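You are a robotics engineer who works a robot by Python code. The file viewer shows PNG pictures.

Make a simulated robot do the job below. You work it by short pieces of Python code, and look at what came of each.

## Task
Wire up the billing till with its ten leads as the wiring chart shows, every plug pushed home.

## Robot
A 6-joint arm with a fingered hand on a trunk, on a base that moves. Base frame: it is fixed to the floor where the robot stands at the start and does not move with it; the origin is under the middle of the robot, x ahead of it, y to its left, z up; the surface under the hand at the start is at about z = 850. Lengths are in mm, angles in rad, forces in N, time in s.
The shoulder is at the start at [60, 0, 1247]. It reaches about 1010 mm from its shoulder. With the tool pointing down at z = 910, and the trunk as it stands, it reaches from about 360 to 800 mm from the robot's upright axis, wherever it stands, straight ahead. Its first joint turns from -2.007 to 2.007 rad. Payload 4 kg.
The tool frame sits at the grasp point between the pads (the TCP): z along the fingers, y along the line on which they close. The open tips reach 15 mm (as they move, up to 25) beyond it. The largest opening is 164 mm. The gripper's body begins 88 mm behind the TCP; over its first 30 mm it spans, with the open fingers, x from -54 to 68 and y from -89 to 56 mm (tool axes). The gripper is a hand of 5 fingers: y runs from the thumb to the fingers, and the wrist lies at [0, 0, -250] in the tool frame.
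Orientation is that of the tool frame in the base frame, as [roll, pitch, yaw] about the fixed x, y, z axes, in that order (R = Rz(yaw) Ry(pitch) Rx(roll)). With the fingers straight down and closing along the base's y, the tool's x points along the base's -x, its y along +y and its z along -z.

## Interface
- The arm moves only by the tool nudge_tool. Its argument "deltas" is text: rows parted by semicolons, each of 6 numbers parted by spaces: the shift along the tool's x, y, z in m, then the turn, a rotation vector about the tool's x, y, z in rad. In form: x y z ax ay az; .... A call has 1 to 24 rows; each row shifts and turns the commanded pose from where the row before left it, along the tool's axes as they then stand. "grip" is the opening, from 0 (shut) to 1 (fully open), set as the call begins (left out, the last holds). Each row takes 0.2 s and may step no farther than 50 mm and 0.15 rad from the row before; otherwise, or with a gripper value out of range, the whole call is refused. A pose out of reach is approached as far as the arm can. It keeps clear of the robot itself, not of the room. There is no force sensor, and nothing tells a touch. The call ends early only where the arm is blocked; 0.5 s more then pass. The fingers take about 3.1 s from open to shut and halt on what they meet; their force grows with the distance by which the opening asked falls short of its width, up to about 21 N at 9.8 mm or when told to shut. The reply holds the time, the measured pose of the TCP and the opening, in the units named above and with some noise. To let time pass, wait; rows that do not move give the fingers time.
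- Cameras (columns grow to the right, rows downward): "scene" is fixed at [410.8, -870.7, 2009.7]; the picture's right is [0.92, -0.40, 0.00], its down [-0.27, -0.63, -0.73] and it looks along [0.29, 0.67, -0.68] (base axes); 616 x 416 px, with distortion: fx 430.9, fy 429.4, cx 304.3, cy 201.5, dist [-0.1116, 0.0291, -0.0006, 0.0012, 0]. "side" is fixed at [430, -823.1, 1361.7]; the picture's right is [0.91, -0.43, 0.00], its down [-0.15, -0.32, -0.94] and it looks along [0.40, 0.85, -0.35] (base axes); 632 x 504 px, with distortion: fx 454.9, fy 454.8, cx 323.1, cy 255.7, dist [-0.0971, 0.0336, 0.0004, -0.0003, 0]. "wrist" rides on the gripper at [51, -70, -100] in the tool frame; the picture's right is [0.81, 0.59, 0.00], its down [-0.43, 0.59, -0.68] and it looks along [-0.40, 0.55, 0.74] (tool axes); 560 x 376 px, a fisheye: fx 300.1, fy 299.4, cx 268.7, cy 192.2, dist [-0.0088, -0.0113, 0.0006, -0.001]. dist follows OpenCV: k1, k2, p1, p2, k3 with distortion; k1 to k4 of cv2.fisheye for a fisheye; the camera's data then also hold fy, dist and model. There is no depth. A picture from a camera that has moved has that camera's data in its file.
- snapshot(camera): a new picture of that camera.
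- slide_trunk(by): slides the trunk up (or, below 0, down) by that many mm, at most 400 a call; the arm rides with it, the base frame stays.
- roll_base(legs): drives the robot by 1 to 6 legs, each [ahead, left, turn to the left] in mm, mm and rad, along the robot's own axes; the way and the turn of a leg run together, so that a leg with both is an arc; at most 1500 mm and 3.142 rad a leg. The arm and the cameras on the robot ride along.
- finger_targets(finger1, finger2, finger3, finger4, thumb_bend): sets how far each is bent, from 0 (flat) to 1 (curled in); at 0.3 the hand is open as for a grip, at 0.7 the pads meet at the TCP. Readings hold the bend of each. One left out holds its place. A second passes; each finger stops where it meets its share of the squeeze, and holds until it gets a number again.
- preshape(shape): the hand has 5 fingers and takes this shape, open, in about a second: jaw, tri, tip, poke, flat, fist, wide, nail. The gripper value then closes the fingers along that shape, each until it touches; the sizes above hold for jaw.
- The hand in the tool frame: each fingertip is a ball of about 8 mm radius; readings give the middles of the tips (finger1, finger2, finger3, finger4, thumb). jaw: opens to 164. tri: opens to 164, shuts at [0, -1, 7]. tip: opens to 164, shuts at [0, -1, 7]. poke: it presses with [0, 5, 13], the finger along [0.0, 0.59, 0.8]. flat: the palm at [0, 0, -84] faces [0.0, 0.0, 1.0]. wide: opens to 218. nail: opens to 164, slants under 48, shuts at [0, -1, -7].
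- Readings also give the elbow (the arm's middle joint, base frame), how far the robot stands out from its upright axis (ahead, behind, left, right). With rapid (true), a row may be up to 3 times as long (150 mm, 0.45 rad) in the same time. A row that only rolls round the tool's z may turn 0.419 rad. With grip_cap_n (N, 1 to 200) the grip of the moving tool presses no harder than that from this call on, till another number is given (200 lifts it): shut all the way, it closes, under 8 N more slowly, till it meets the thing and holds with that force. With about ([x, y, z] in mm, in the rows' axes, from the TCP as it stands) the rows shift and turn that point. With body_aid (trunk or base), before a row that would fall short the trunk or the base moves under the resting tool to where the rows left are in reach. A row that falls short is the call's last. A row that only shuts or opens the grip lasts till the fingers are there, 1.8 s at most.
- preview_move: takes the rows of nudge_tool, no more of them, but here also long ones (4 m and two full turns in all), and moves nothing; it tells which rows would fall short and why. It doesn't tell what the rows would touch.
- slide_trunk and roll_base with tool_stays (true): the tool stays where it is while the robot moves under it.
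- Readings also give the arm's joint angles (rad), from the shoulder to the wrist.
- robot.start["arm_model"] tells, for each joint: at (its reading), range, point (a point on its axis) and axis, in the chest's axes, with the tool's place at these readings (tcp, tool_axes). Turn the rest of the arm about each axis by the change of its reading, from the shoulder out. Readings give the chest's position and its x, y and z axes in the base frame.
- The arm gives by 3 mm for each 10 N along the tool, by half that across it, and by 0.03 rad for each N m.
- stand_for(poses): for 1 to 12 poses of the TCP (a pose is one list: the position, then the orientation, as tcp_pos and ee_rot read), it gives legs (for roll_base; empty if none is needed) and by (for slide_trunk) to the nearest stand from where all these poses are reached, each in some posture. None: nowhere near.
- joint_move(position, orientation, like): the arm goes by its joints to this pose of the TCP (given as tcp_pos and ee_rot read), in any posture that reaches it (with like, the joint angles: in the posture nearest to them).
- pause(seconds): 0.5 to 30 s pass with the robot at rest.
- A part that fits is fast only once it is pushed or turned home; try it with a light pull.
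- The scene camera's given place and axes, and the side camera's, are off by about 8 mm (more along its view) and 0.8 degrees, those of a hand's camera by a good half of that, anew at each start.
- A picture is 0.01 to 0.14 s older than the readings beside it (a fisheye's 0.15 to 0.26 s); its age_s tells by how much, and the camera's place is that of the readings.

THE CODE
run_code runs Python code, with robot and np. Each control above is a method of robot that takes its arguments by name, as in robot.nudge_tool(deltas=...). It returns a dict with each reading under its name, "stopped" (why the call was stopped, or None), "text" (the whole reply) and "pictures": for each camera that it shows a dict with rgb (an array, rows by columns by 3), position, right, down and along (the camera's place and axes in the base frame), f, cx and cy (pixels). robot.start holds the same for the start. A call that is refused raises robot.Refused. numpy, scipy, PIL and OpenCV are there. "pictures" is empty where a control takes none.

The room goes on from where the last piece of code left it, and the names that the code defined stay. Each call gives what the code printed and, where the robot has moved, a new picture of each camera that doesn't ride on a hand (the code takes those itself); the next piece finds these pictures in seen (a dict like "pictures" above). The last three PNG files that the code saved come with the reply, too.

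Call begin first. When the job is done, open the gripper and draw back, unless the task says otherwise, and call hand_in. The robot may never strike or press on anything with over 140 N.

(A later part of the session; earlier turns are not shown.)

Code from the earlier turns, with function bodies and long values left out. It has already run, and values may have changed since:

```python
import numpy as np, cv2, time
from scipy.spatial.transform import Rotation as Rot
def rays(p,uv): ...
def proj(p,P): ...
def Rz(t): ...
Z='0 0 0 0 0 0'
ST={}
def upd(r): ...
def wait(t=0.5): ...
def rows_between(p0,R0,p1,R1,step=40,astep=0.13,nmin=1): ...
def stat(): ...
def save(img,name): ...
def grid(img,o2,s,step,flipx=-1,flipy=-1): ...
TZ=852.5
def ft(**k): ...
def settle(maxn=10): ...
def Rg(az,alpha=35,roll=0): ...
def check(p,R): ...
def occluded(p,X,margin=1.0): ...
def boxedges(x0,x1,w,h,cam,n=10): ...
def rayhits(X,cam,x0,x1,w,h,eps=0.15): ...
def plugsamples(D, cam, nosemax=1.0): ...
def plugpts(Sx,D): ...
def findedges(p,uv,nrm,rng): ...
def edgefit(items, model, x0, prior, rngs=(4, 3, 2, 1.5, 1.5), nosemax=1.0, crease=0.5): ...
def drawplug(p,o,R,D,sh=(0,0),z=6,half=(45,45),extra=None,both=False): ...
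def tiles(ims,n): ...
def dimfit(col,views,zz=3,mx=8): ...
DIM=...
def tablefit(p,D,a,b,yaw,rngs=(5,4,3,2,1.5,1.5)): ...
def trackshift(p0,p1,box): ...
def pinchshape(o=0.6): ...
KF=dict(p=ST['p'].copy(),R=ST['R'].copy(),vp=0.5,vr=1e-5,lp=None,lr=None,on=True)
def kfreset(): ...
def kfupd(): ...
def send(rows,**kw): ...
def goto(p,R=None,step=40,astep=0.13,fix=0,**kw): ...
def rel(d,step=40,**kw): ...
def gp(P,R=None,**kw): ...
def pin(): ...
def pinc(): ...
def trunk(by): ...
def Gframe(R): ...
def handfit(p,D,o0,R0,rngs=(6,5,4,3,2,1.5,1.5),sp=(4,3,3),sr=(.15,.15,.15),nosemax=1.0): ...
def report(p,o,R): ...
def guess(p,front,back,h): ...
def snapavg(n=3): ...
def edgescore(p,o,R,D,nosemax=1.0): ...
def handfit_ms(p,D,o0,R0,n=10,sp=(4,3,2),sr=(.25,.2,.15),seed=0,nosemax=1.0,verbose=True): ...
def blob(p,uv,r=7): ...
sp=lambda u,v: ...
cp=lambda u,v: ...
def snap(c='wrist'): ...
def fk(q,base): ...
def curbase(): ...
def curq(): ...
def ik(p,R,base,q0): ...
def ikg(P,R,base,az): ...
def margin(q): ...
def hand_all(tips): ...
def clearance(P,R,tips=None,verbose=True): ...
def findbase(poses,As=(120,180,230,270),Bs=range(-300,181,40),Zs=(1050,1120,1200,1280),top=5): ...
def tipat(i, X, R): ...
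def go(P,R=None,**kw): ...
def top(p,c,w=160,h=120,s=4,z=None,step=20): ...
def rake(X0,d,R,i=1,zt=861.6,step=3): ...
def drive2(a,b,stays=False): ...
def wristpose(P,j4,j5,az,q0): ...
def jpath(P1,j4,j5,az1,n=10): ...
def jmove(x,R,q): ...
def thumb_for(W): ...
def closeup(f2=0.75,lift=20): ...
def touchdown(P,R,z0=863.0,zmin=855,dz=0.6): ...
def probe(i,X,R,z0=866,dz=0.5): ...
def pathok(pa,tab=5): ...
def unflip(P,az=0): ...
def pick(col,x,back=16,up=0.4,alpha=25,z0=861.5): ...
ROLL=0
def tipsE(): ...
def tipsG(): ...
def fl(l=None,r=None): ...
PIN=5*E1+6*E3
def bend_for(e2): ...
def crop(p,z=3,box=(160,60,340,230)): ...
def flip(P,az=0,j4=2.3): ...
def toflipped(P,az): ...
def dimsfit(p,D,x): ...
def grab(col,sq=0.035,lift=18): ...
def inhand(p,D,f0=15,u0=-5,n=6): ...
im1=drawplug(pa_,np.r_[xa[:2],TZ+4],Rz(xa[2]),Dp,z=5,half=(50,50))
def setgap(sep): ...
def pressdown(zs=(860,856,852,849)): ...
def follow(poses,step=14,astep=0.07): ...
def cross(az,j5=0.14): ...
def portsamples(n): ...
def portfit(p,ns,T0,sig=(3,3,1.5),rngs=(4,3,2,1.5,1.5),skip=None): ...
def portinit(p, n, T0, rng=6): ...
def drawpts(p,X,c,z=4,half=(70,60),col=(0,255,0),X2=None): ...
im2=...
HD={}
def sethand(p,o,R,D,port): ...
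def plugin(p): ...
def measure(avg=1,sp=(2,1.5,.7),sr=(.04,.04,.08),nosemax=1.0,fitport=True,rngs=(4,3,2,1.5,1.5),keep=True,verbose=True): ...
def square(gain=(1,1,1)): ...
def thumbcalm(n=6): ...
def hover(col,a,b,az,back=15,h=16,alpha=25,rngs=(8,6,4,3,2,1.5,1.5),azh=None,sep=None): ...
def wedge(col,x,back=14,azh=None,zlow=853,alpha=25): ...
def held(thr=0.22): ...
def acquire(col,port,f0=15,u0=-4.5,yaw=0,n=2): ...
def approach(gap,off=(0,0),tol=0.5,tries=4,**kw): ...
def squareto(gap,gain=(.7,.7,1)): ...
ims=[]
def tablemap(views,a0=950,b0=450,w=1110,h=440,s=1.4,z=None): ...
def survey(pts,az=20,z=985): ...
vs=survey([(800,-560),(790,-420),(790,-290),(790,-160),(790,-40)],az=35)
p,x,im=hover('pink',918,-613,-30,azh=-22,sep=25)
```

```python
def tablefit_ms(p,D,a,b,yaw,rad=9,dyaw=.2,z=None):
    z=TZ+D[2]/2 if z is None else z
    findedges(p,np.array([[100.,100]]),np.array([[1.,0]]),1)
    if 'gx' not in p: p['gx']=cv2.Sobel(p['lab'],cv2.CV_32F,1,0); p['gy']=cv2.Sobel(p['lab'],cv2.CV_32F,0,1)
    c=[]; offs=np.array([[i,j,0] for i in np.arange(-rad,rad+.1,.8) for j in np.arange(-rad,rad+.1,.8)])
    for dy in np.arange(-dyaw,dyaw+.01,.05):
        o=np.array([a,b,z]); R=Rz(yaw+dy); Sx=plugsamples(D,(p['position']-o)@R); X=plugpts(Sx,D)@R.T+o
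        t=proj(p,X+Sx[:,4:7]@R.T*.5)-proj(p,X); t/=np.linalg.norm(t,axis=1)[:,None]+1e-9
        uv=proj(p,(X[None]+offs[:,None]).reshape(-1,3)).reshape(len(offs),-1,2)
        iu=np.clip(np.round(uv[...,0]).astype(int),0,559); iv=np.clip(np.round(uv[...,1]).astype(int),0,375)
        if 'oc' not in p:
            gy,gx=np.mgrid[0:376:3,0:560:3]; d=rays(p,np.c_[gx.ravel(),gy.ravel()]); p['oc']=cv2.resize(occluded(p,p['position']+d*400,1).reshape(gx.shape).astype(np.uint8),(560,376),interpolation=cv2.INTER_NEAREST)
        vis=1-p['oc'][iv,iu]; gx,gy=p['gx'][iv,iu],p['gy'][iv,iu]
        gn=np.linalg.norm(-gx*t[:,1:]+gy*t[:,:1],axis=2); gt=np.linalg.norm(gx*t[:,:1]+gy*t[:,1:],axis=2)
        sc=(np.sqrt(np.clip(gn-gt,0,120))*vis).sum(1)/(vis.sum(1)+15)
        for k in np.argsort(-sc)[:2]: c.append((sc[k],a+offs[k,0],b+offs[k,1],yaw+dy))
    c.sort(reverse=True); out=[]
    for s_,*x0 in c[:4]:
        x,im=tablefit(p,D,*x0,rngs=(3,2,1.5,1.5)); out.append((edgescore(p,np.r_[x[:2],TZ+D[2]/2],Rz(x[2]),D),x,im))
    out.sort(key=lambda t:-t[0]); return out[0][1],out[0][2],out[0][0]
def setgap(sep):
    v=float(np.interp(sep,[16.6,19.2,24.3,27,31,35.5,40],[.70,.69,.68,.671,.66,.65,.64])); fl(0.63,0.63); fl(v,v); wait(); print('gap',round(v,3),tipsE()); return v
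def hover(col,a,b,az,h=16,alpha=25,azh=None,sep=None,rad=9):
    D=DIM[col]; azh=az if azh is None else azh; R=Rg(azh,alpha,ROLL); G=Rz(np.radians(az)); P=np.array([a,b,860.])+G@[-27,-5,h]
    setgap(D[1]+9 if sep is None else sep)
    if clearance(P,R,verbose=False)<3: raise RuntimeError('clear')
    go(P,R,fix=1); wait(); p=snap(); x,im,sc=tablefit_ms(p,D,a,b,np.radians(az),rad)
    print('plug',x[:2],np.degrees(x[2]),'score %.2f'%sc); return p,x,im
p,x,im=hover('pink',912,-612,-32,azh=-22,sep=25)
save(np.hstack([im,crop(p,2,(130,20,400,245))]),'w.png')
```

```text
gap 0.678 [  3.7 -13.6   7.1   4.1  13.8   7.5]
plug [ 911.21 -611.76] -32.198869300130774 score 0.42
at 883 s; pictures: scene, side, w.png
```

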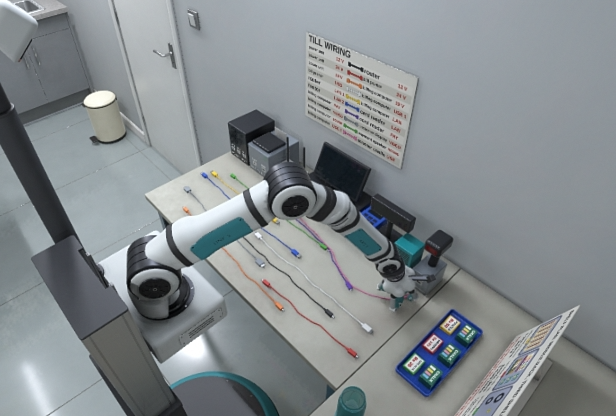

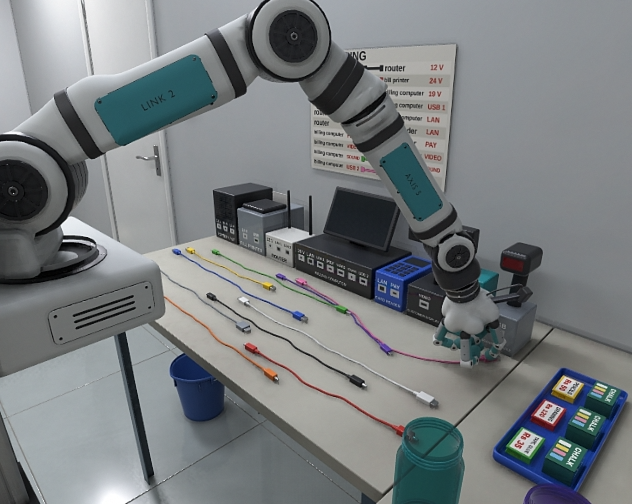

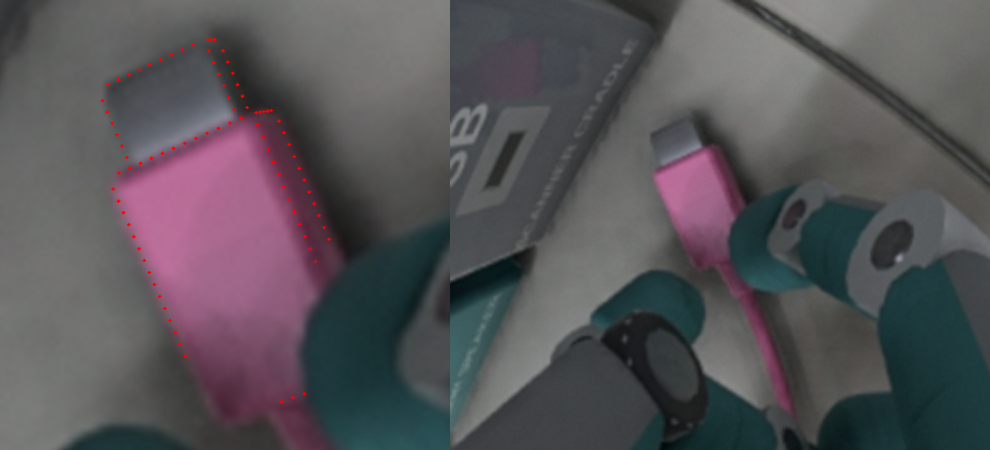

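```python
def setgap(sep):
    v=float(np.interp(sep+1.2,[16.6,19.2,24.3,27,31,35.5,40],[.70,.69,.68,.671,.66,.65,.64])); fl(0.63,0.63); fl(v,v)
    for k in range(5):
        t=tipsE()
        if t[4]-t[1]<sep+0.9: break
        v+=0.003; fl(v,v)
    print('gap',round(v,3),tipsE()); return v
setgap(25)
x2=wedge('pink',x,back=14,azh=-24,zlow=851); t1=ST['r']['time']; ims=[]
rel([0,0,5],step=2); wait(); print(tipsE())
acquire('pink','scUSB',yaw=-3); save(HD['im'],'w.png')
```

```text
gap 0.68 [  3.9 -12.7   7.7   3.5  11.3   6.3]
corr [-0.02  0.64  0.  ]
pressed 863.5 [  4.6 -13.6   5.7   5.1  10.6   6.1]
[  4.2 -11.7   6.5   4.4  11.3   7.1]
0.31 front centre rel pinch (f,l,u) [16.6   2.3  -6.18] roll,pitch(down+),yaw [ 1.53 -2.11 -1.78]
0.31 front centre rel pinch (f,l,u) [16.6   2.31 -6.18] roll,pitch(down+),yaw [ 1.56 -2.15 -1.76]
at 894 s; pictures: scene, side, w.png
```

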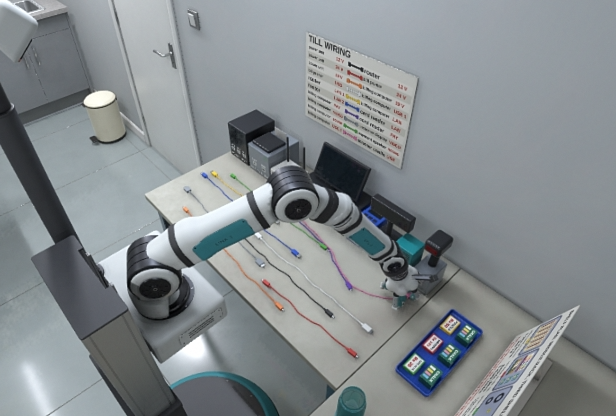

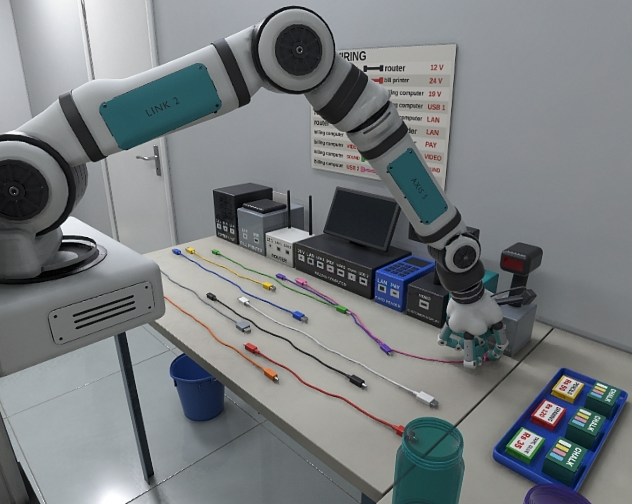

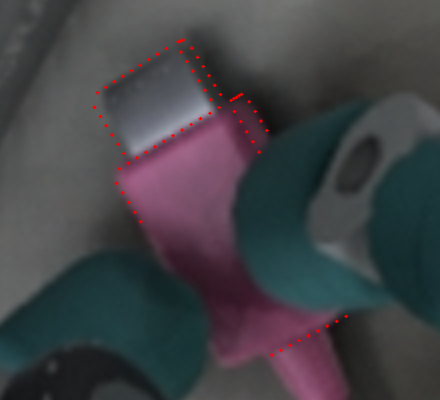

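```python
def wedge(col,x,back=14,azh=None,zlow=852,alpha=25,dwell=1.5):
    D=DIM[col]; az=np.degrees(x[2]) if azh is None else azh; R=Rg(az,alpha,0); Gh=Rz(np.radians(az))
    def target(x): return np.array([x[0],x[1],0])+Rz(x[2])@[-back,0,0]-Gh@np.r_[tipsG()[:,:2].mean(0),0]
    P=target(x); assert clearance(P+[0,0,859],R,verbose=False)>3
    z1=TZ+D[2]+8.5
    gp(P+[0,0,z1+5],R,step=8); gp(P+[0,0,z1],R); wait(); p=snap(); x2,im=tablefit(p,D,*x,rngs=(4,3,2,1.5,1.5))
    d=target(x2)-(p['tcp']+p['Rt']@PIN); d[2]=0; print('corr',d@Gh)
    if np.linalg.norm(d)>3: d*=3/np.linalg.norm(d)
    rel(d*.8); KF['on']=False; f=Gh[:,0]; dn=np.array([0,0,-1])+.12*f
    rows=rows_between(KF['p'],KF['R'],KF['p']+[0,0,-(pinc()[2]-862)],KF['R'],2)+rows_between(KF['p'],KF['R'],KF['p']+(862-zlow)*dn,KF['R'],1.5)
    send(rows); wait(dwell); print('pressed',pin()[2].round(1),tipsE())
    rel(-(860-zlow)*dn,step=2); wait(); KF['on']=True; print('eased',pin()[2].round(1),tipsE())
    return x2
rel([0,0,8])
p,x,im=hover('pink',x2[0],x2[1],-28,azh=-24,sep=26.6)
x2=wedge('pink',x,back=14,azh=-24); t1=ST['r']['time']; ims=[]
rel([0,0,8],step=2); wait(); print(tipsE())
acquire('pink','scUSB',yaw=-3); save(HD['im'],'w.png')
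```

```text
gap 0.681 [  3.  -11.6   6.9   3.7  12.3   7.4]
plug [ 915.02 -609.54] -28.903945410458828 score 0.44
corr [-0.07  2.02  0.  ]
pressed 866.3 [  2.8 -11.3   6.7   2.9  12.5   6.9]
eased 863.8 [  4.8 -15.3   6.5   4.6  12.2   5.4]
[ 3.3 -9.1  6.4  3.3  9.9  5.5]
0.29 front centre rel pinch (f,l,u) [12.07 -0.25 -7.23] roll,pitch(down+),yaw [-0.66 -3.96 -2.65]
0.08 front centre rel pinch (f,l,u) [20.19 -0.28 -4.35] roll,pitch(down+),yaw [-4.23 -2.   -1.68]
at 912 s; pictures: scene, side, w.png
```

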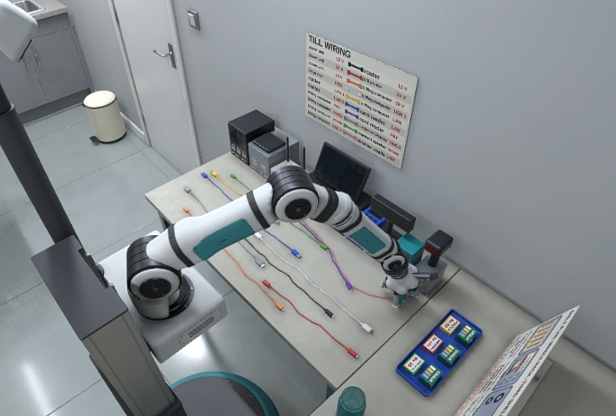

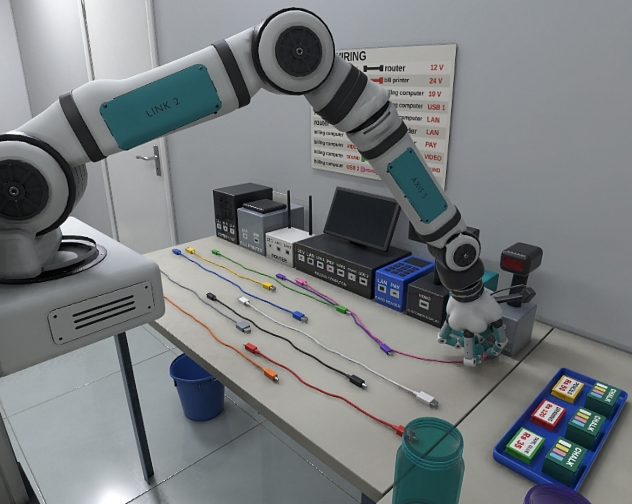

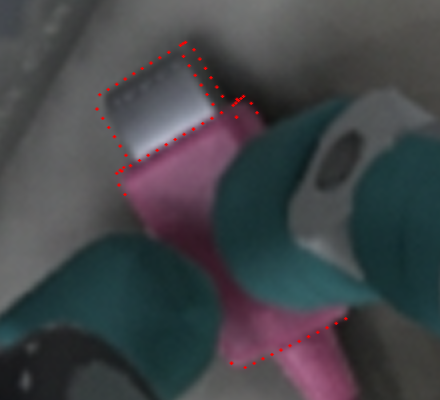

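```python
def setgap(sep):
    v=float(np.interp(sep,[16.6,19.2,24.3,27,31,35.5,40],[.70,.69,.68,.672,.661,.65,.64])); fl(0.62,0.62); fl(v,v); wait(); print('gap',round(v,3),tipsE()); HD['v']=v; return v
rel([0,0,8])
p,x,im=hover('pink',x2[0],x2[1],-28,azh=-24,sep=27.5)
x2=wedge('pink',x,back=14,azh=-24,zlow=853,dwell=1.0); ims=[crop(snap(),2)]
rel([0,0,5],step=2); wait(); print(tipsE()); ims.append(crop(snap(),2))
fl(0.69,0.69); wait(); print(ST['r']['bend'],tipsE()); ims.append(crop(snap(),2))
rel([0,0,6],step=2); wait(); print(tipsE()); ims.append(crop(snap(),2))
save(tiles(ims,4),'w.png')
```

```text
gap 0.671 [  5.2 -14.7   6.2   5.2  14.1   6.4]
plug [ 918.29 -605.  ] -26.22055984362817 score 0.39
corr [-0.07  0.28  0.  ]
pressed 861.7 [  3.7 -15.2   7.2   4.8  14.6   7.5]
eased 859.7 [  7.3 -13.6   6.    9.1  14.4   7.3]
[ 10.9 -15.1   6.1   6.7  17.1   8.3]
[0.67, 0.75, 0.75, 0.68, 1.0] [  4.8 -10.5   5.8   6.1  11.1   7. ]
[ 3.4 -8.9  7.4  3.2 10.2  5.9]
at 929 s; pictures: scene, side, w.png
```

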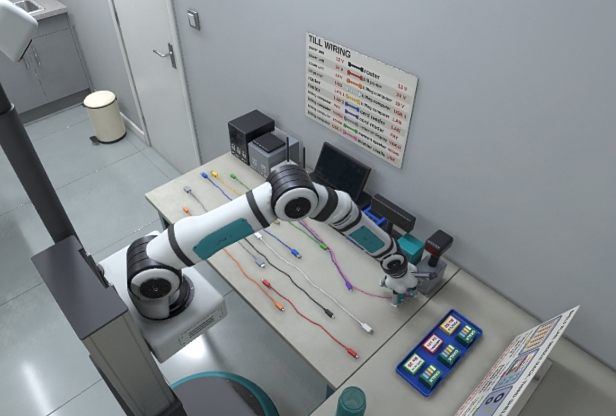

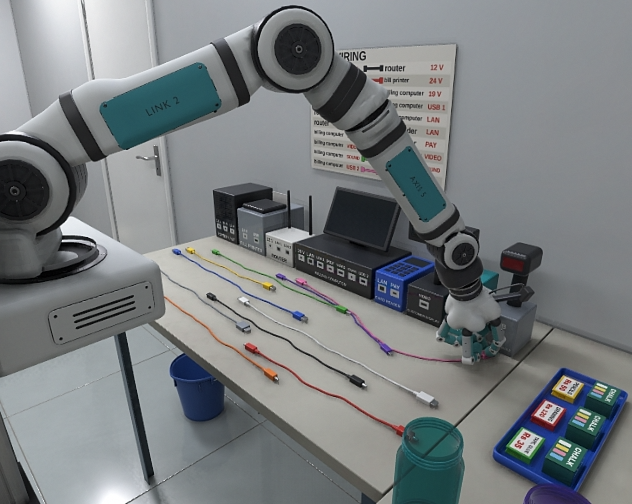

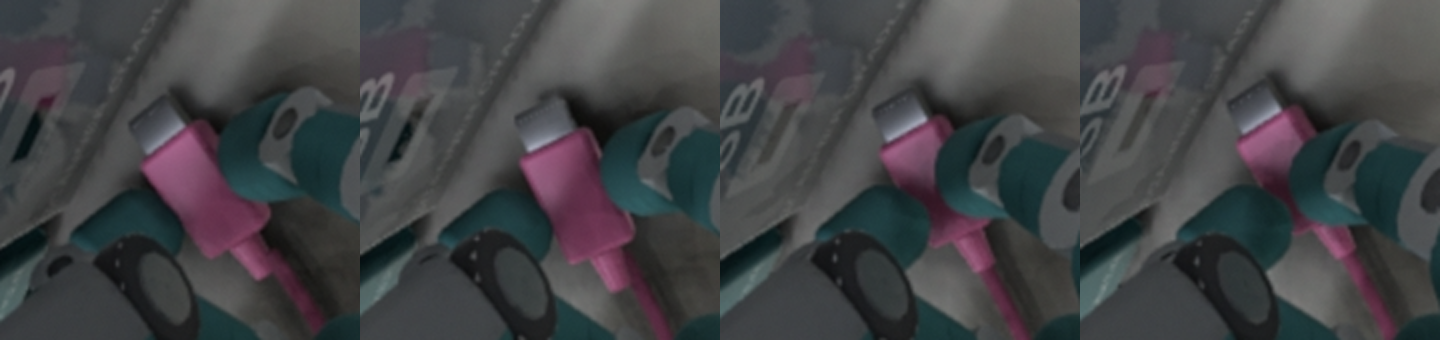

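```python
def cap(n): upd(robot.nudge_tool(deltas=Z,grip_cap_n=n))
def hover(col,a,b,az,h=16,alpha=25,azh=None,sep=None,rad=9):
    D=DIM[col]; azh=az if azh is None else azh; R=Rg(azh,alpha,ROLL); G=Rz(np.radians(az)); P=np.array([a,b,860.])+G@[-27,-5,h]
    setgap(D[1]+21 if sep is None else sep)
    if clearance(P,R,verbose=False)<3: raise RuntimeError('clear')
    go(P,R,fix=1); wait(); p=snap(); x,im,sc=tablefit_ms(p,D,a,b,np.radians(az),rad)
    print('plug',x[:2],np.degrees(x[2]),'score %.2f'%sc); return p,x,im
def pick(col,x,back=15,up=0.8,alpha=25,z0=862,azh=None):
    D=DIM[col]; az=np.degrees(x[2]) if azh is None else azh; R=Rg(az,alpha,ROLL); Gh=Rz(np.radians(az))
    P=np.array([x[0],x[1],0])+Rz(x[2])@[-back,0,0]-Gh@[0,tipsG()[:,1].mean(),0]
    gp([P[0],P[1],pinc()[2]],R)
    z=touchdown(P,R,z0=z0,dz=0.5); rel([0,0,up]); wait(); pa=snap(); print(tipsE())
    xa,im=tablefit(pa,D,*x,rngs=(4,3,2,1.5,1.5)); o=np.array([xa[0],xa[1],TZ+D[2]/2]); report(pa,o,Rz(xa[2]))
    return pa,xa
rel([-4,2,8]); cap(5); print(ST['r']['shape'],ST['r']['bend'])
p,x,im=hover('pink',918,-605,-26,azh=-24)
pa_,xa=pick('pink',x,back=15,up=0.7,azh=-24); ims=[crop(pa_,2)]
fl(0.70,0.70); wait(); print(ST['r']['bend'],tipsE(),pin()[2]); ims.append(crop(snap(),2))
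for k in (4,6):
    rel([0,0,k],step=2); wait(); print(ST['r']['bend'],tipsE()); ims.append(crop(snap(),2))
save(tiles(ims,4),'w.png')
```

```text
fingers [0.69, 0.75, 0.75, 0.69, 1.0]
gap 0.647 [  6.4 -18.7   5.4   5.4  19.    6.4]
plug [ 920.77 -603.99] -25.243282949431503 score 0.34
touch at 860.5 read 860.2 [0.  0.  0.  1.  0.3 0.7]
[  6.4 -18.7   5.4   7.2  19.5   6.6]
front centre rel pinch (f,l,u) [16.24  0.45 -3.86] roll,pitch(down+),yaw [-0.51 -0.05 -1.24]
[0.65, 0.75, 0.75, 0.66, 1.0] [  4.5 -15.5   6.9   4.6  16.9   6.5] 861.0700997238115
[0.65, 0.75, 0.75, 0.66, 1.0] [  4.4 -14.5   8.2   4.6  16.9   6.5]
[0.65, 0.75, 0.75, 0.66, 1.0] [  4.4 -14.5   8.2   4.6  16.9   6.5]
at 947 s; pictures: scene, side, w.png
```

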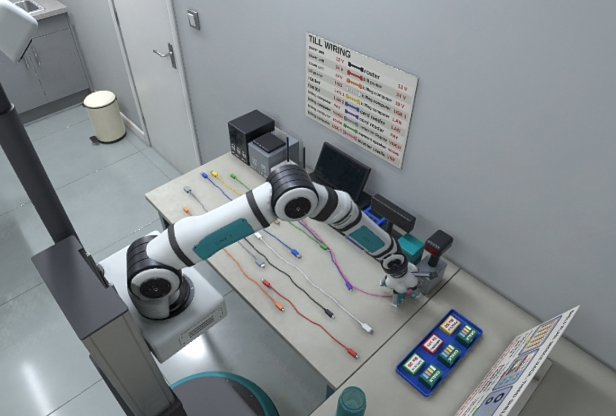

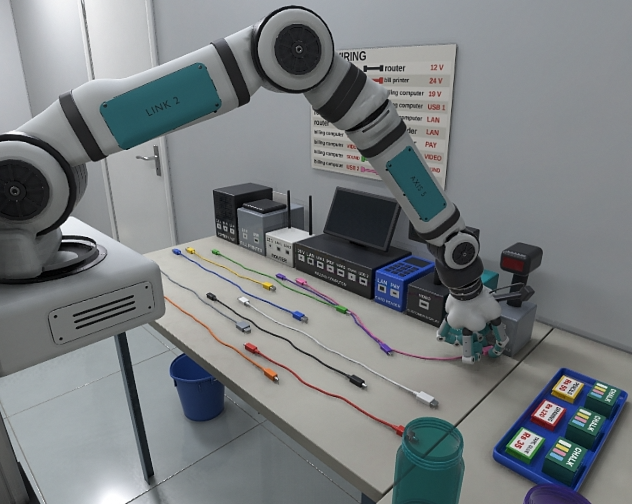

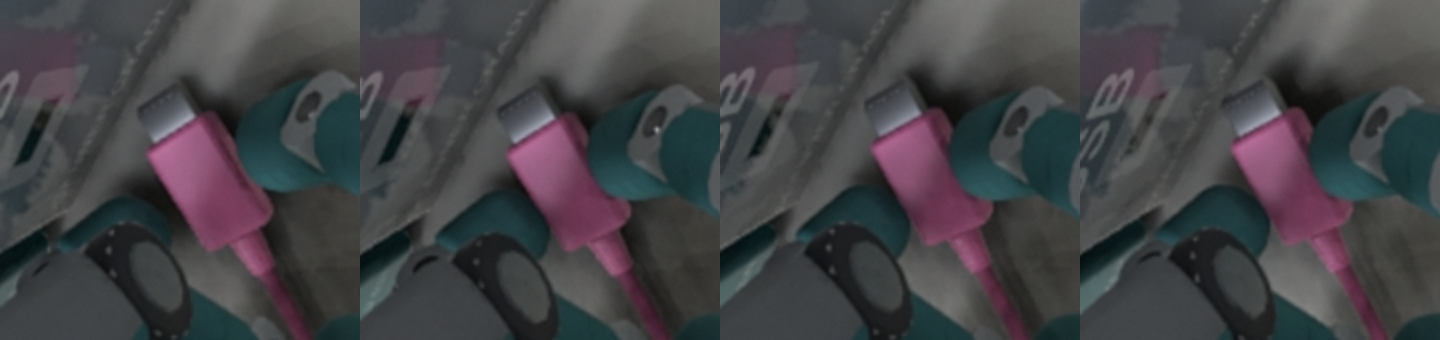

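```python
t1=ST['r']['time']; ims=[]
try:
    R0=Rg(0,25,0); follow([(pinc()+[-3,0,14]-KF['R']@PIN,KF['R']),(np.array([896,-601,899])-R0@PIN,R0)],step=5,astep=0.06); wait()
    acquire('pink','scUSB',f0=17); ims.append(HD['im']); measure(); squareto(6); ims.append(HD['im']); approach(4); ims.append(HD['im'])
finally:
    print('held for',ST['r']['time']-t1,tipsE(),HD.get('score')); save(np.hstack(ims or [HD['im']]),'w.png')
```

```text
0.33 front centre rel pinch (f,l,u) [15.55 -2.22 -4.68] roll,pitch(down+),yaw [-5.65 -1.93 -9.25]
0.33 front centre rel pinch (f,l,u) [15.55 -2.27 -4.59] roll,pitch(down+),yaw [-5.6  -1.98 -9.27]
nose-port [-13.9   -3.73  -1.5 ] ray-err -4.34 rpy [ -7.1  -2.1 -10. ] moved [-0.  -0.1  0.1] T [-2.3  2.1 -0.3] res 0.20
nose-port [-4.69 -1.09 -0.89] ray-err -1.45 rpy [-2.  -0.4  0.7] moved [ 0.  -0.5 -0. ] T [-3.6  1.3 -0.3] res 0.10
held for 4.399999999999977 [  4.8 -13.    8.4   4.5  15.6   6.9] 0.02412132480033595
Traceback (most recent call last):
  File "code91", line 5, in <module>
    acquire('pink','scUSB',f0=17); ims.append(HD['im']); measure(); squareto(6); ims.append(HD['im']); approach(4); ims.append(HD['im'])
                                                                    ~~~~~~~~^^^
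  File "code83", line 31, in squareto
    N=HD['N']-p['tcp']; goto(KF['p']+N-dR@N+np.array([-gap,0,0])-HD['err'],dR@KF['R'],step=8,astep=0.05); wait(); measure(); held()
                                                                                                                             ~~~~^^
  File "code83", line 18, in held
    if sc<thr: raise RuntimeError('plug not seen in the hand: %.2f'%sc)
               ^^^^^^^^^^^^^^^^^^^^^^^^^^^^^^^^^^^^^^^^^^^^^^^^^^^^^^^^
RuntimeError: plug not seen in the hand: 0.02
at 952 s; pictures: scene, side, w.png
```

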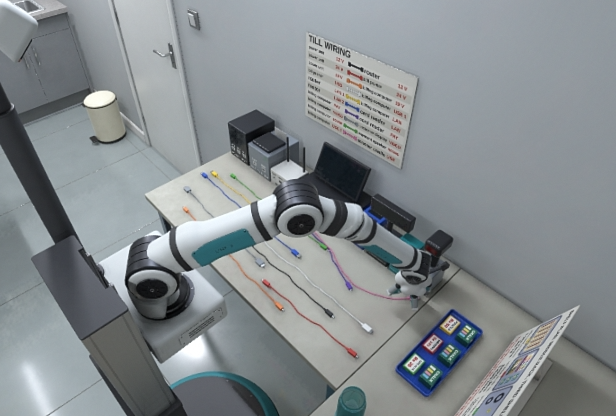

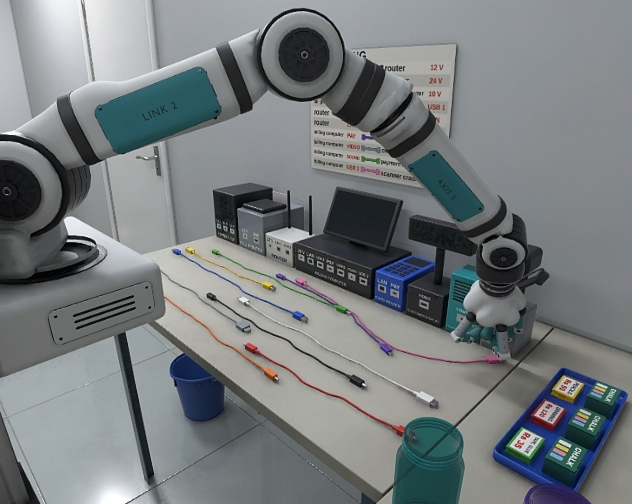

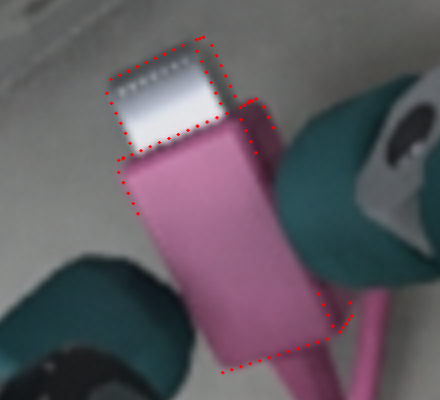

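```python
LOG=[]
_snap=snap
def snap(c='wrist'):
    q=_snap(c); LOG.append(q); del LOG[:-60]; return q
cap(12); fl(0.62,0.62); go([880,-595,895],Rg(-24,25,0)); wait(); p=snap()
x,im,sc=tablefit_ms(p,DIM['pink'],918,-612,np.radians(-28),rad=14); print(x,sc)
p,x,im=hover('pink',x[0],x[1],np.degrees(x[2]),azh=-24)
pa_,xa=pick('pink',x,back=14,up=0.5,azh=-24); ims=[crop(pa_,2)]
fl(0.70,0.70); wait(); print(ST['r']['bend'],tipsE(),pin()[2]); ims.append(crop(snap(),2))
for k in (4,4,0,0):
    if k: rel([0,0,k],step=2)
    wait(0.5 if k else 2); print(ST['r']['bend'],tipsE()); ims.append(crop(snap(),2))
save(tiles(ims,3),'w.png')
```

```text
[ 912.52 -623.15   -0.65] 0.38871383728028275
gap 0.647 [  6.4 -18.6   5.5   6.6  19.7   6.5]
plug [ 912.82 -624.23] -38.463066032629676 score 0.43
touch at 861.0 read 861.2 [0.  0.  0.  0.6 1.8 0.2]
[  6.4 -18.6   5.5   6.   20.6   7.3]
front centre rel pinch (f,l,u) [11.86 -2.72 -4.89] roll,pitch(down+),yaw [  0.11   0.04 -13.77]
[0.65, 0.75, 0.75, 0.64, 1.0] [  4.5 -15.5   9.9   5.   13.4  10.7] 863.384160996592
[0.64, 0.75, 0.75, 0.64, 1.0] [  4.1 -16.1   9.9   5.1  13.9  11.3]
[0.64, 0.75, 0.75, 0.64, 1.0] [  4.1 -16.1   9.9   5.1  13.9  11.3]
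[0.64, 0.75, 0.75, 0.64, 1.0] [  4.1 -16.1   9.9   5.1  13.9  11.3]
[0.64, 0.75, 0.75, 0.64, 1.0] [  4.1 -16.1   9.9   5.1  13.9  11.3]
at 973 s; pictures: scene, side, w.png
```

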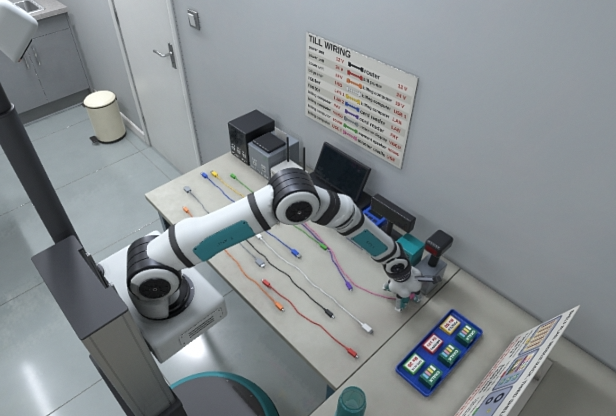

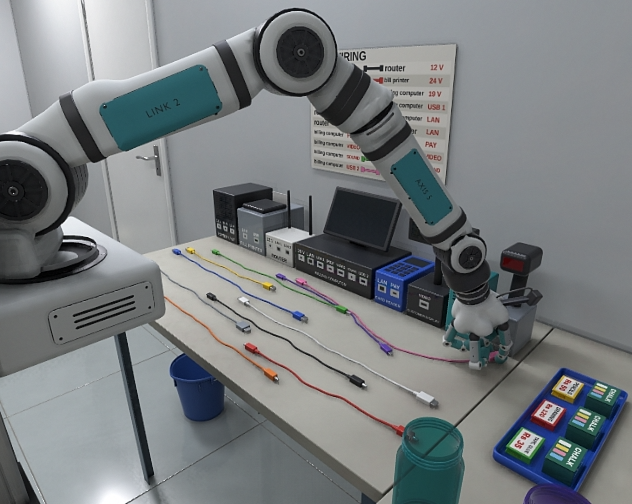

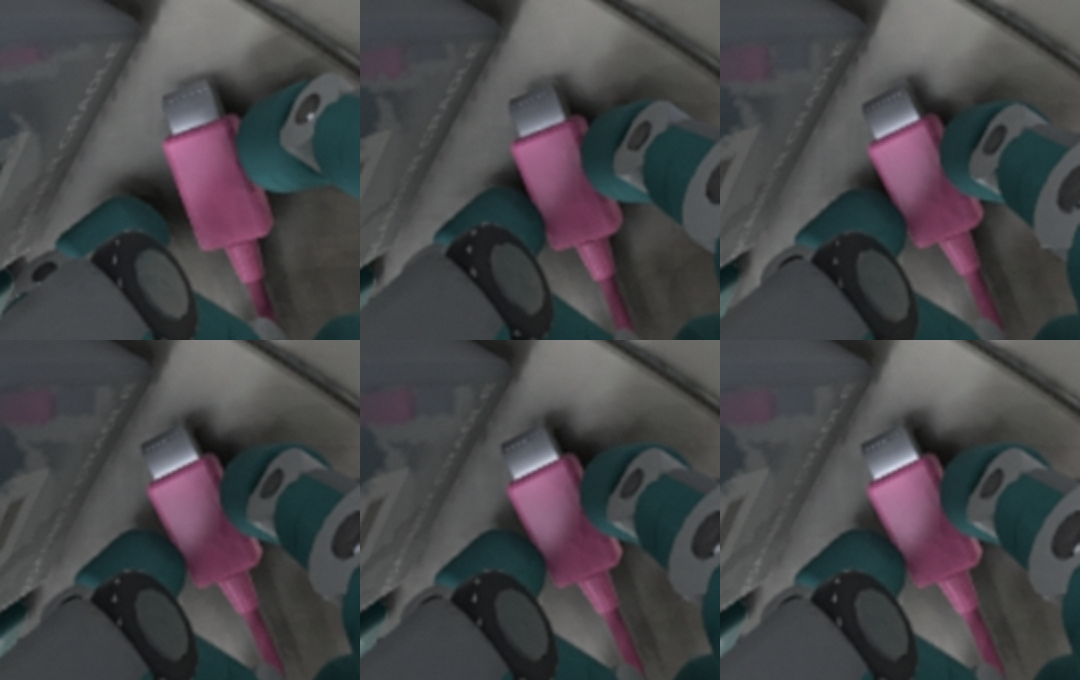

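```python
print(pin(), tipsE())
P=pin()
go(np.array([P[0],P[1],885.]),Rg(-24,25,0),step=5)
print(pin(),tipsE())
go(np.array([896.,-601,901]),Rg(0,25,0),step=6,astep=0.05)
wait(0.5)
print(pin(),tipsE()); stat()
p=snap('wrist')
save(p['rgb'],'w.png')
save(crop(p),'c.png')
```

```text
[ 901.94 -616.28  869.88] [  4.1 -16.1   9.9   5.1  13.9  11.3]
[ 901.66 -615.87  885.18] [  4.1 -16.1   9.9   5.1  13.9  11.3]
[ 897.49 -600.64  901.06] [  4.1 -16.1   9.9   4.9  14.2  11.1]
t 977.3 p [ 890.43 -600.61  904.4 ] z [ 0.42 -0.   -0.91] y [-0.91  0.   -0.42] q [0.559, 0.993, 0.0, 1.442, 0.602, 0.382, 2.086] base [ 195.48 -290.01    0.02] chest 1254.0
at 977 s; pictures: scene, side, w.png, c.png
```

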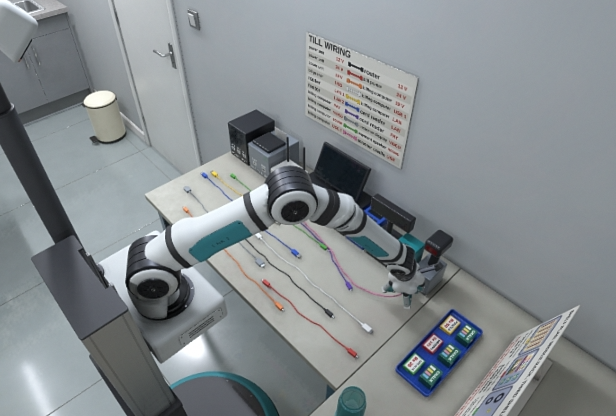

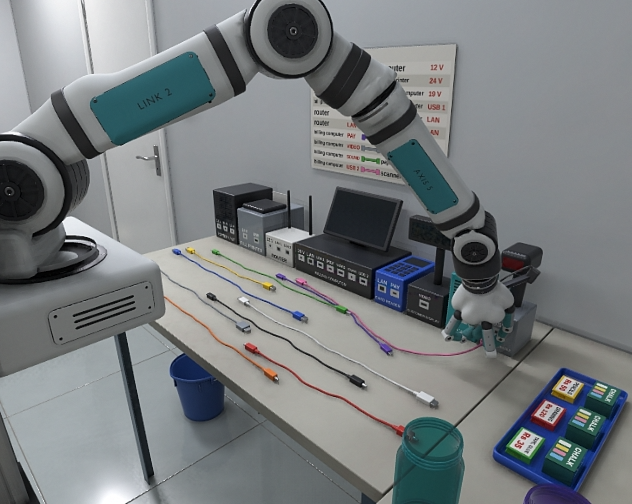

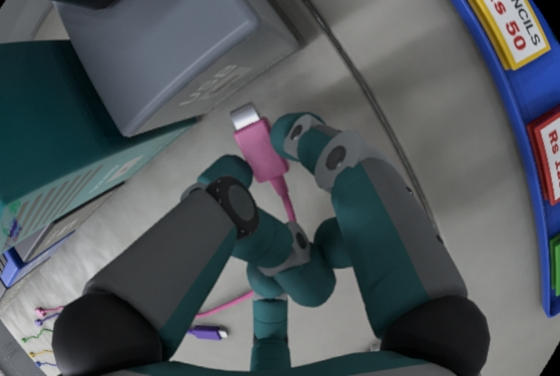

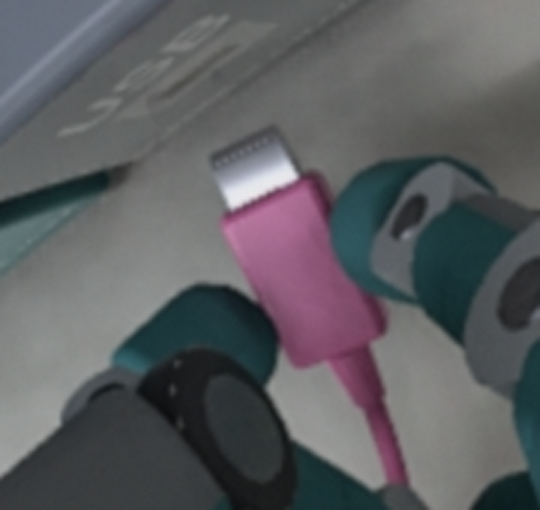

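```python
r=acquire('pink','scUSB',f0=14,u0=-7,yaw=-6)
print(r if not hasattr(r,'shape') else r.shape)
m=measure()
print(HD['err'],HD['T'],HD['score'])
save(HD['im'],'m.png')
```

```text
0.40 front centre rel pinch (f,l,u) [16.44  1.92 -7.17] roll,pitch(down+),yaw [ 1.5  -0.11 -8.79]
0.40 front centre rel pinch (f,l,u) [16.44  1.92 -7.16] roll,pitch(down+),yaw [ 1.83 -0.11 -8.81]
None
nose-port [-12.99   0.25  -0.71] ray-err -0.04 rpy [ 1.2 -0.1 -9. ] moved [-0.   0.  -0.1] T [-1.5  1.8 -0.3] res 0.09
[-12.99   0.25  -0.71] [-2.4   1.54 -0.3 ] 0.41131644495640524
at 977 s; pictures: m.png
```

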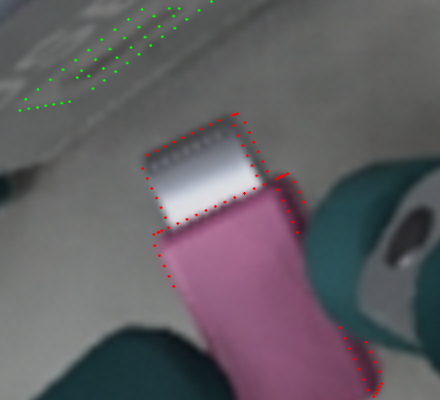

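```python
squareto(7)
m=measure()
im1=HD['im']
squareto(5)
m=measure()
im2=HD['im']
approach(3)
print(HD['err'],tipsE()); stat()
save(tiles([im1,im2,HD['im']],3),'m.png')
```

```text
nose-port [-6.75 -0.9  -2.09] ray-err -1.76 rpy [ 0.5 -0.3  1.9] moved [ 1.3 -0.4 -0.1] T [-1.7  2.8 -0.3] res 0.06
Traceback (most recent call last):
  File "code96", line 1, in <module>
    squareto(7)
    ~~~~~~~~^^^
  File "code83", line 31, in squareto
    N=HD['N']-p['tcp']; goto(KF['p']+N-dR@N+np.array([-gap,0,0])-HD['err'],dR@KF['R'],step=8,astep=0.05); wait(); measure(); held()
                                                                                                                             ~~~~^^
  File "code83", line 18, in held
    if sc<thr: raise RuntimeError('plug not seen in the hand: %.2f'%sc)
               ^^^^^^^^^^^^^^^^^^^^^^^^^^^^^^^^^^^^^^^^^^^^^^^^^^^^^^^^
RuntimeError: plug not seen in the hand: 0.03
at 979 s; pictures: scene, side
```

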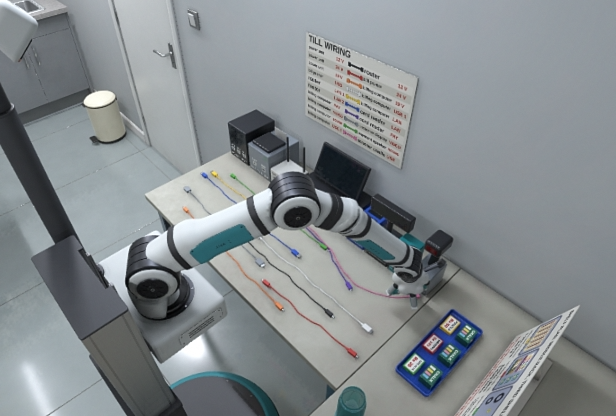

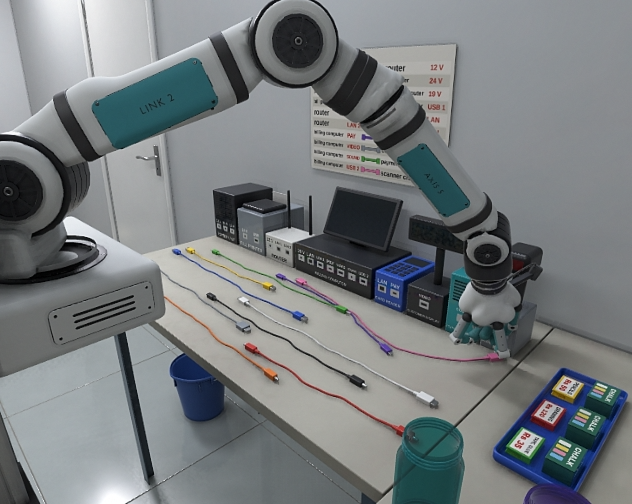

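```python
print(tipsE()); stat()
p=snap('wrist')
save(p['rgb'],'w.png')
print(len(LOG), type(LOG[-1]))
ims=[]
for q in LOG[-6:]:
    try:
        ims.append(crop(q,2))
    except Exception as e: print(e)
save(tiles(ims,3),'m.png')
print([ (q.get('t'),) for q in LOG[-6:]], LOG[-1].keys())
```

```text
[  3.6 -13.3   8.5   3.8  11.1  10. ]
t 979.0 p [ 895.51 -605.46  904.9 ] z [ 0.42  0.05 -0.91] y [-0.89 -0.15 -0.42] q [0.578, 1.026, 0.0, 1.368, 0.616, 0.473, 1.915] base [ 195.48 -290.01    0.02] chest 1254.0
13 <class 'dict'>
[(None,), (None,), (None,), (None,), (None,), (None,)] dict_keys(['position', 'right', 'down', 'along', 'f', 'cx', 'cy', 'fy', 'dist', 'model', 'age_s', 'rgb', 'tcp', 'Rt', 'tips'])
at 979 s; pictures: w.png, m.png
```

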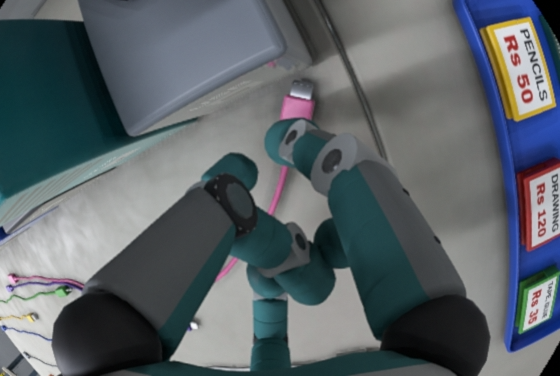

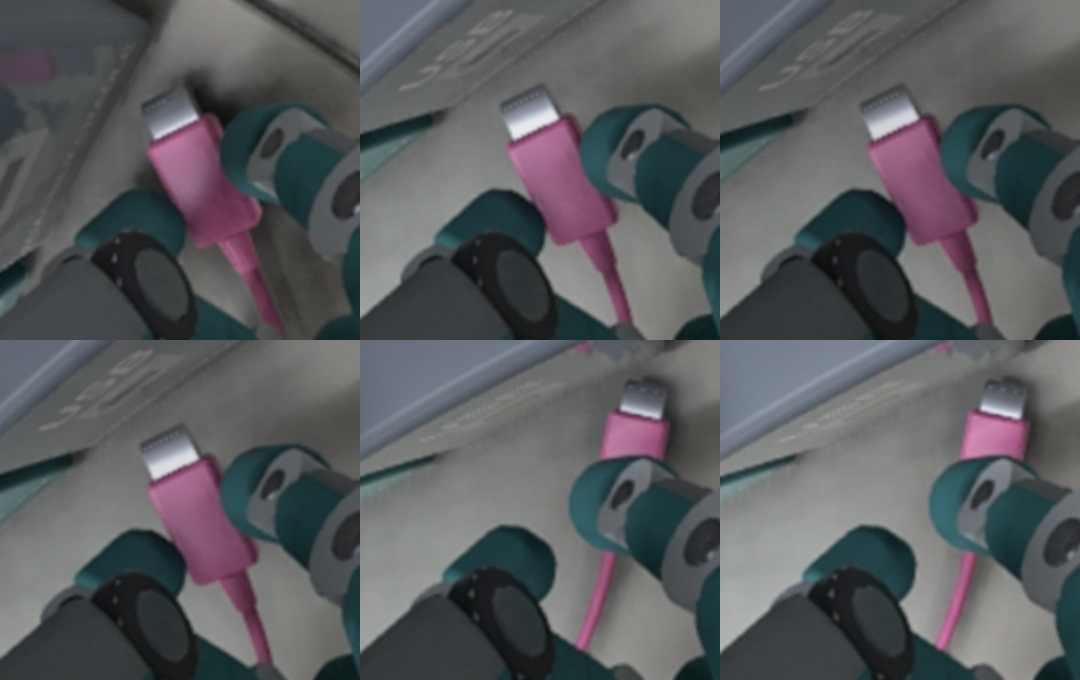

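```python
q=LOG[-3]
print(q['tips'], q['tcp'], q['Rt'])
print(tipsG())
print(HD['oc'],HD['Rc'])
import dis
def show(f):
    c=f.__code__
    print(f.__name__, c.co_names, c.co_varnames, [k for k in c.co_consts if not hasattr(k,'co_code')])
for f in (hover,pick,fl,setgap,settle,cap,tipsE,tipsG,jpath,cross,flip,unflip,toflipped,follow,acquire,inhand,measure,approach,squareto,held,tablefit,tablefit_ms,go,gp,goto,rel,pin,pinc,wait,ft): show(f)
```

```text
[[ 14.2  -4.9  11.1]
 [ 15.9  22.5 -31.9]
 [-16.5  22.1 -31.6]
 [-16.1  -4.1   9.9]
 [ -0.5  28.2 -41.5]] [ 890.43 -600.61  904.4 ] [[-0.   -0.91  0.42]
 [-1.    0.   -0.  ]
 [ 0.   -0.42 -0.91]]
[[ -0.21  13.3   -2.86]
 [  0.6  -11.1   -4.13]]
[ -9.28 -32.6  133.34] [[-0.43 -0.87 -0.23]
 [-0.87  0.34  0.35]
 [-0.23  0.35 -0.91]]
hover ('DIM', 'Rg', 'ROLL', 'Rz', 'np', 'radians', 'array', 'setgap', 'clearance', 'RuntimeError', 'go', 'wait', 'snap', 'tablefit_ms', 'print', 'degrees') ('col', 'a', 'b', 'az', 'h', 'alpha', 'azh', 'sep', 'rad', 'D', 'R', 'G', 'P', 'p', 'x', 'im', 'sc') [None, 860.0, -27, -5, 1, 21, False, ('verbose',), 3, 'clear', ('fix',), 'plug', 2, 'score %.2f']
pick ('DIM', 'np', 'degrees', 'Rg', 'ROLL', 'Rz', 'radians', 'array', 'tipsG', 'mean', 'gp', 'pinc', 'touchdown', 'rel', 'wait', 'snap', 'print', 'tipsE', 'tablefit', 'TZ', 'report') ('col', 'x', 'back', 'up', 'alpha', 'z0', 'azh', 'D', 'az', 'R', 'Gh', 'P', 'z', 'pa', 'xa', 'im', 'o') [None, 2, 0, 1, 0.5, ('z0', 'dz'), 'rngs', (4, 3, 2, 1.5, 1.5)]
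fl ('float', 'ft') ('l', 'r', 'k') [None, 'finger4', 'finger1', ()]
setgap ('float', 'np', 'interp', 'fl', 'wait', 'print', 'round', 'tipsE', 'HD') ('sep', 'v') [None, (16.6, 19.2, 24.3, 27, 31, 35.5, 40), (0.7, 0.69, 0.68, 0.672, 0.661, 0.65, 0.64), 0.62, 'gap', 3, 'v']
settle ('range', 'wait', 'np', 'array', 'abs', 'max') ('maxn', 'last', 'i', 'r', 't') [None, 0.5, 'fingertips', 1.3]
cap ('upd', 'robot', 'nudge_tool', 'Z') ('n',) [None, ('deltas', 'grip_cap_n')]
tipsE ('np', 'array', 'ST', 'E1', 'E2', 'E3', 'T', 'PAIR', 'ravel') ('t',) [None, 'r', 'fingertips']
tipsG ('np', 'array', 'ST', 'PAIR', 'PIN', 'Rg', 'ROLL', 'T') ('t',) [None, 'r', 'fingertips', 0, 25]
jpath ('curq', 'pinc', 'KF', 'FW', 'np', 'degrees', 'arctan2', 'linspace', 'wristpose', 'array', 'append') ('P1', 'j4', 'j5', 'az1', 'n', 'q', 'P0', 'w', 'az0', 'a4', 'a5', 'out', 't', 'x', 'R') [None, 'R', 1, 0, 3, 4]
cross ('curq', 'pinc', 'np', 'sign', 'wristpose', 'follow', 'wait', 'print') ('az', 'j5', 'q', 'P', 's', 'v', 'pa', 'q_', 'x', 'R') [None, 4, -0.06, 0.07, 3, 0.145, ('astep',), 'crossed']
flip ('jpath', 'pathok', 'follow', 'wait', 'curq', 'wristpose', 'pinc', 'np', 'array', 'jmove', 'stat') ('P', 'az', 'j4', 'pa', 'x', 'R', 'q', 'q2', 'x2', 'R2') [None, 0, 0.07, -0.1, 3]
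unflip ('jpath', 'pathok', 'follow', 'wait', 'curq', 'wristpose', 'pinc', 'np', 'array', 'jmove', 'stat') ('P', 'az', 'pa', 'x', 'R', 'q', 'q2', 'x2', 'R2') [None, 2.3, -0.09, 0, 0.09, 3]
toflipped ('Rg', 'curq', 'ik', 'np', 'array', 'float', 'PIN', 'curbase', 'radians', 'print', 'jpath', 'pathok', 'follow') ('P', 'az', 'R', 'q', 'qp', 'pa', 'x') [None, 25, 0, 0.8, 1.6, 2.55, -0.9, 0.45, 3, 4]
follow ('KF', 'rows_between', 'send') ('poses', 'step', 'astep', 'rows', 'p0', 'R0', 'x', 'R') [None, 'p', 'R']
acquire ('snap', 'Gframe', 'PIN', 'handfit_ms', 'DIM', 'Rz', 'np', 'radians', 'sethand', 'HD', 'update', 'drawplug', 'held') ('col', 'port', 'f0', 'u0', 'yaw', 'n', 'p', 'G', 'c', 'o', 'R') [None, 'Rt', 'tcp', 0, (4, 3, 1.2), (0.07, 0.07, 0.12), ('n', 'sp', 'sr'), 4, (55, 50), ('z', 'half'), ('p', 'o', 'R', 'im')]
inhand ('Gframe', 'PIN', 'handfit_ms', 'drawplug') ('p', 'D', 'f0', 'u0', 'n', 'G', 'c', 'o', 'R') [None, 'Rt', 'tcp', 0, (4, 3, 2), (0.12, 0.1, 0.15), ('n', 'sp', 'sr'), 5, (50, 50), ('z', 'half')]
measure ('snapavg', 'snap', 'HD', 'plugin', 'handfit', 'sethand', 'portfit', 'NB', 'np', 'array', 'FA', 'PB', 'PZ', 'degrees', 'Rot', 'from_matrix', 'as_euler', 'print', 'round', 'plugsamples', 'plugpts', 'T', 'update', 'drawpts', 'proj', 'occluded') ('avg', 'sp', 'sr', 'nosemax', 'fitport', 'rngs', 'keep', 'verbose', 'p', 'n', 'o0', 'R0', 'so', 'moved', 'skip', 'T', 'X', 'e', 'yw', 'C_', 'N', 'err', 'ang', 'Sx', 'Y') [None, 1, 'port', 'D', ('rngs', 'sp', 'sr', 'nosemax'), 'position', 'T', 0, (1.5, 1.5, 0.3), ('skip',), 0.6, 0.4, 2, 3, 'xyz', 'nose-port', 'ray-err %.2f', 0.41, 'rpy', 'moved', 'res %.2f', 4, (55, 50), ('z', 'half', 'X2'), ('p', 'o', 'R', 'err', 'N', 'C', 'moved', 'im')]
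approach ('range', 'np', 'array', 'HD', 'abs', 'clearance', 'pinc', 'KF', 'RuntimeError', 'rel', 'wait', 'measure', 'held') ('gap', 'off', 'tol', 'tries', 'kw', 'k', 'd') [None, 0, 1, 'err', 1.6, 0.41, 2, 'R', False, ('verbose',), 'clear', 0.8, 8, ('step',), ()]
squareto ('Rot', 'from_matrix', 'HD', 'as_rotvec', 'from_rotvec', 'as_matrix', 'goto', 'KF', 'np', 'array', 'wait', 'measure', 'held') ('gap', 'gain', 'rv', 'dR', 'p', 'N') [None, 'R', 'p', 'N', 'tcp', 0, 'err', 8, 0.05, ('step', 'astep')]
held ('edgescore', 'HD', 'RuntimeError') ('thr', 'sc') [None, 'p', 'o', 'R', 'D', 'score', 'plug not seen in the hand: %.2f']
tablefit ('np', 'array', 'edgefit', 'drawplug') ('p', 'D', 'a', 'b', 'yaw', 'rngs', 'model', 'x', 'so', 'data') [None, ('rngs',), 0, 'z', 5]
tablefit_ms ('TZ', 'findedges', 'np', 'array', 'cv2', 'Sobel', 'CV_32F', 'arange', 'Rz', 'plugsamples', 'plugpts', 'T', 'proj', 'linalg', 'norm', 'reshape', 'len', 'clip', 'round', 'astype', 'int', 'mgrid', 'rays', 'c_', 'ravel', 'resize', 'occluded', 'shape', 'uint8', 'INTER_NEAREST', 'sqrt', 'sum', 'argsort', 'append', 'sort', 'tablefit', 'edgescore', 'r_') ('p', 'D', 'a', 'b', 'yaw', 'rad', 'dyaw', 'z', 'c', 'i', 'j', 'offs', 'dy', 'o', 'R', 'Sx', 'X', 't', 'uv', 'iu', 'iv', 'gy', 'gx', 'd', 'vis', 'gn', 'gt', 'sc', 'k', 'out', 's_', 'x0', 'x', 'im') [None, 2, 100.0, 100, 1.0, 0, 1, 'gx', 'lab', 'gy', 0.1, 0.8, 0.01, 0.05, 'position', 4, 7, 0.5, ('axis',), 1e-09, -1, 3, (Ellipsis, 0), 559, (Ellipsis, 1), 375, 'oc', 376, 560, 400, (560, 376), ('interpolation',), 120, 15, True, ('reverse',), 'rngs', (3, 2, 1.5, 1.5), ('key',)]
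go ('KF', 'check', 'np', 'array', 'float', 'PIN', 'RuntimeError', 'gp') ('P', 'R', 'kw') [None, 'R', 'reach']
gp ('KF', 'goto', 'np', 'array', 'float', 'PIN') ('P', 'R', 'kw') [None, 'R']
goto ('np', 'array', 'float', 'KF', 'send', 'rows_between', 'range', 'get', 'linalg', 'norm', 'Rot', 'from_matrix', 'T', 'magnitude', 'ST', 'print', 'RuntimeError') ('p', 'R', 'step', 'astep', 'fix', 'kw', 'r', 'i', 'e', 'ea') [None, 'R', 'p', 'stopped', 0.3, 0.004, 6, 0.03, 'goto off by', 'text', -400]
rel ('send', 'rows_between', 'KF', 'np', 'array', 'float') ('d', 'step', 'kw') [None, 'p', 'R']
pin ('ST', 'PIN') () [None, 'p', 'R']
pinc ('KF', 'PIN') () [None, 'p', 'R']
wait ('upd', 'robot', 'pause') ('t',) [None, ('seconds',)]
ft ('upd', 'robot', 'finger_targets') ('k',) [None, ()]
at 979 s; pictures: none, as the robot has not moved
```

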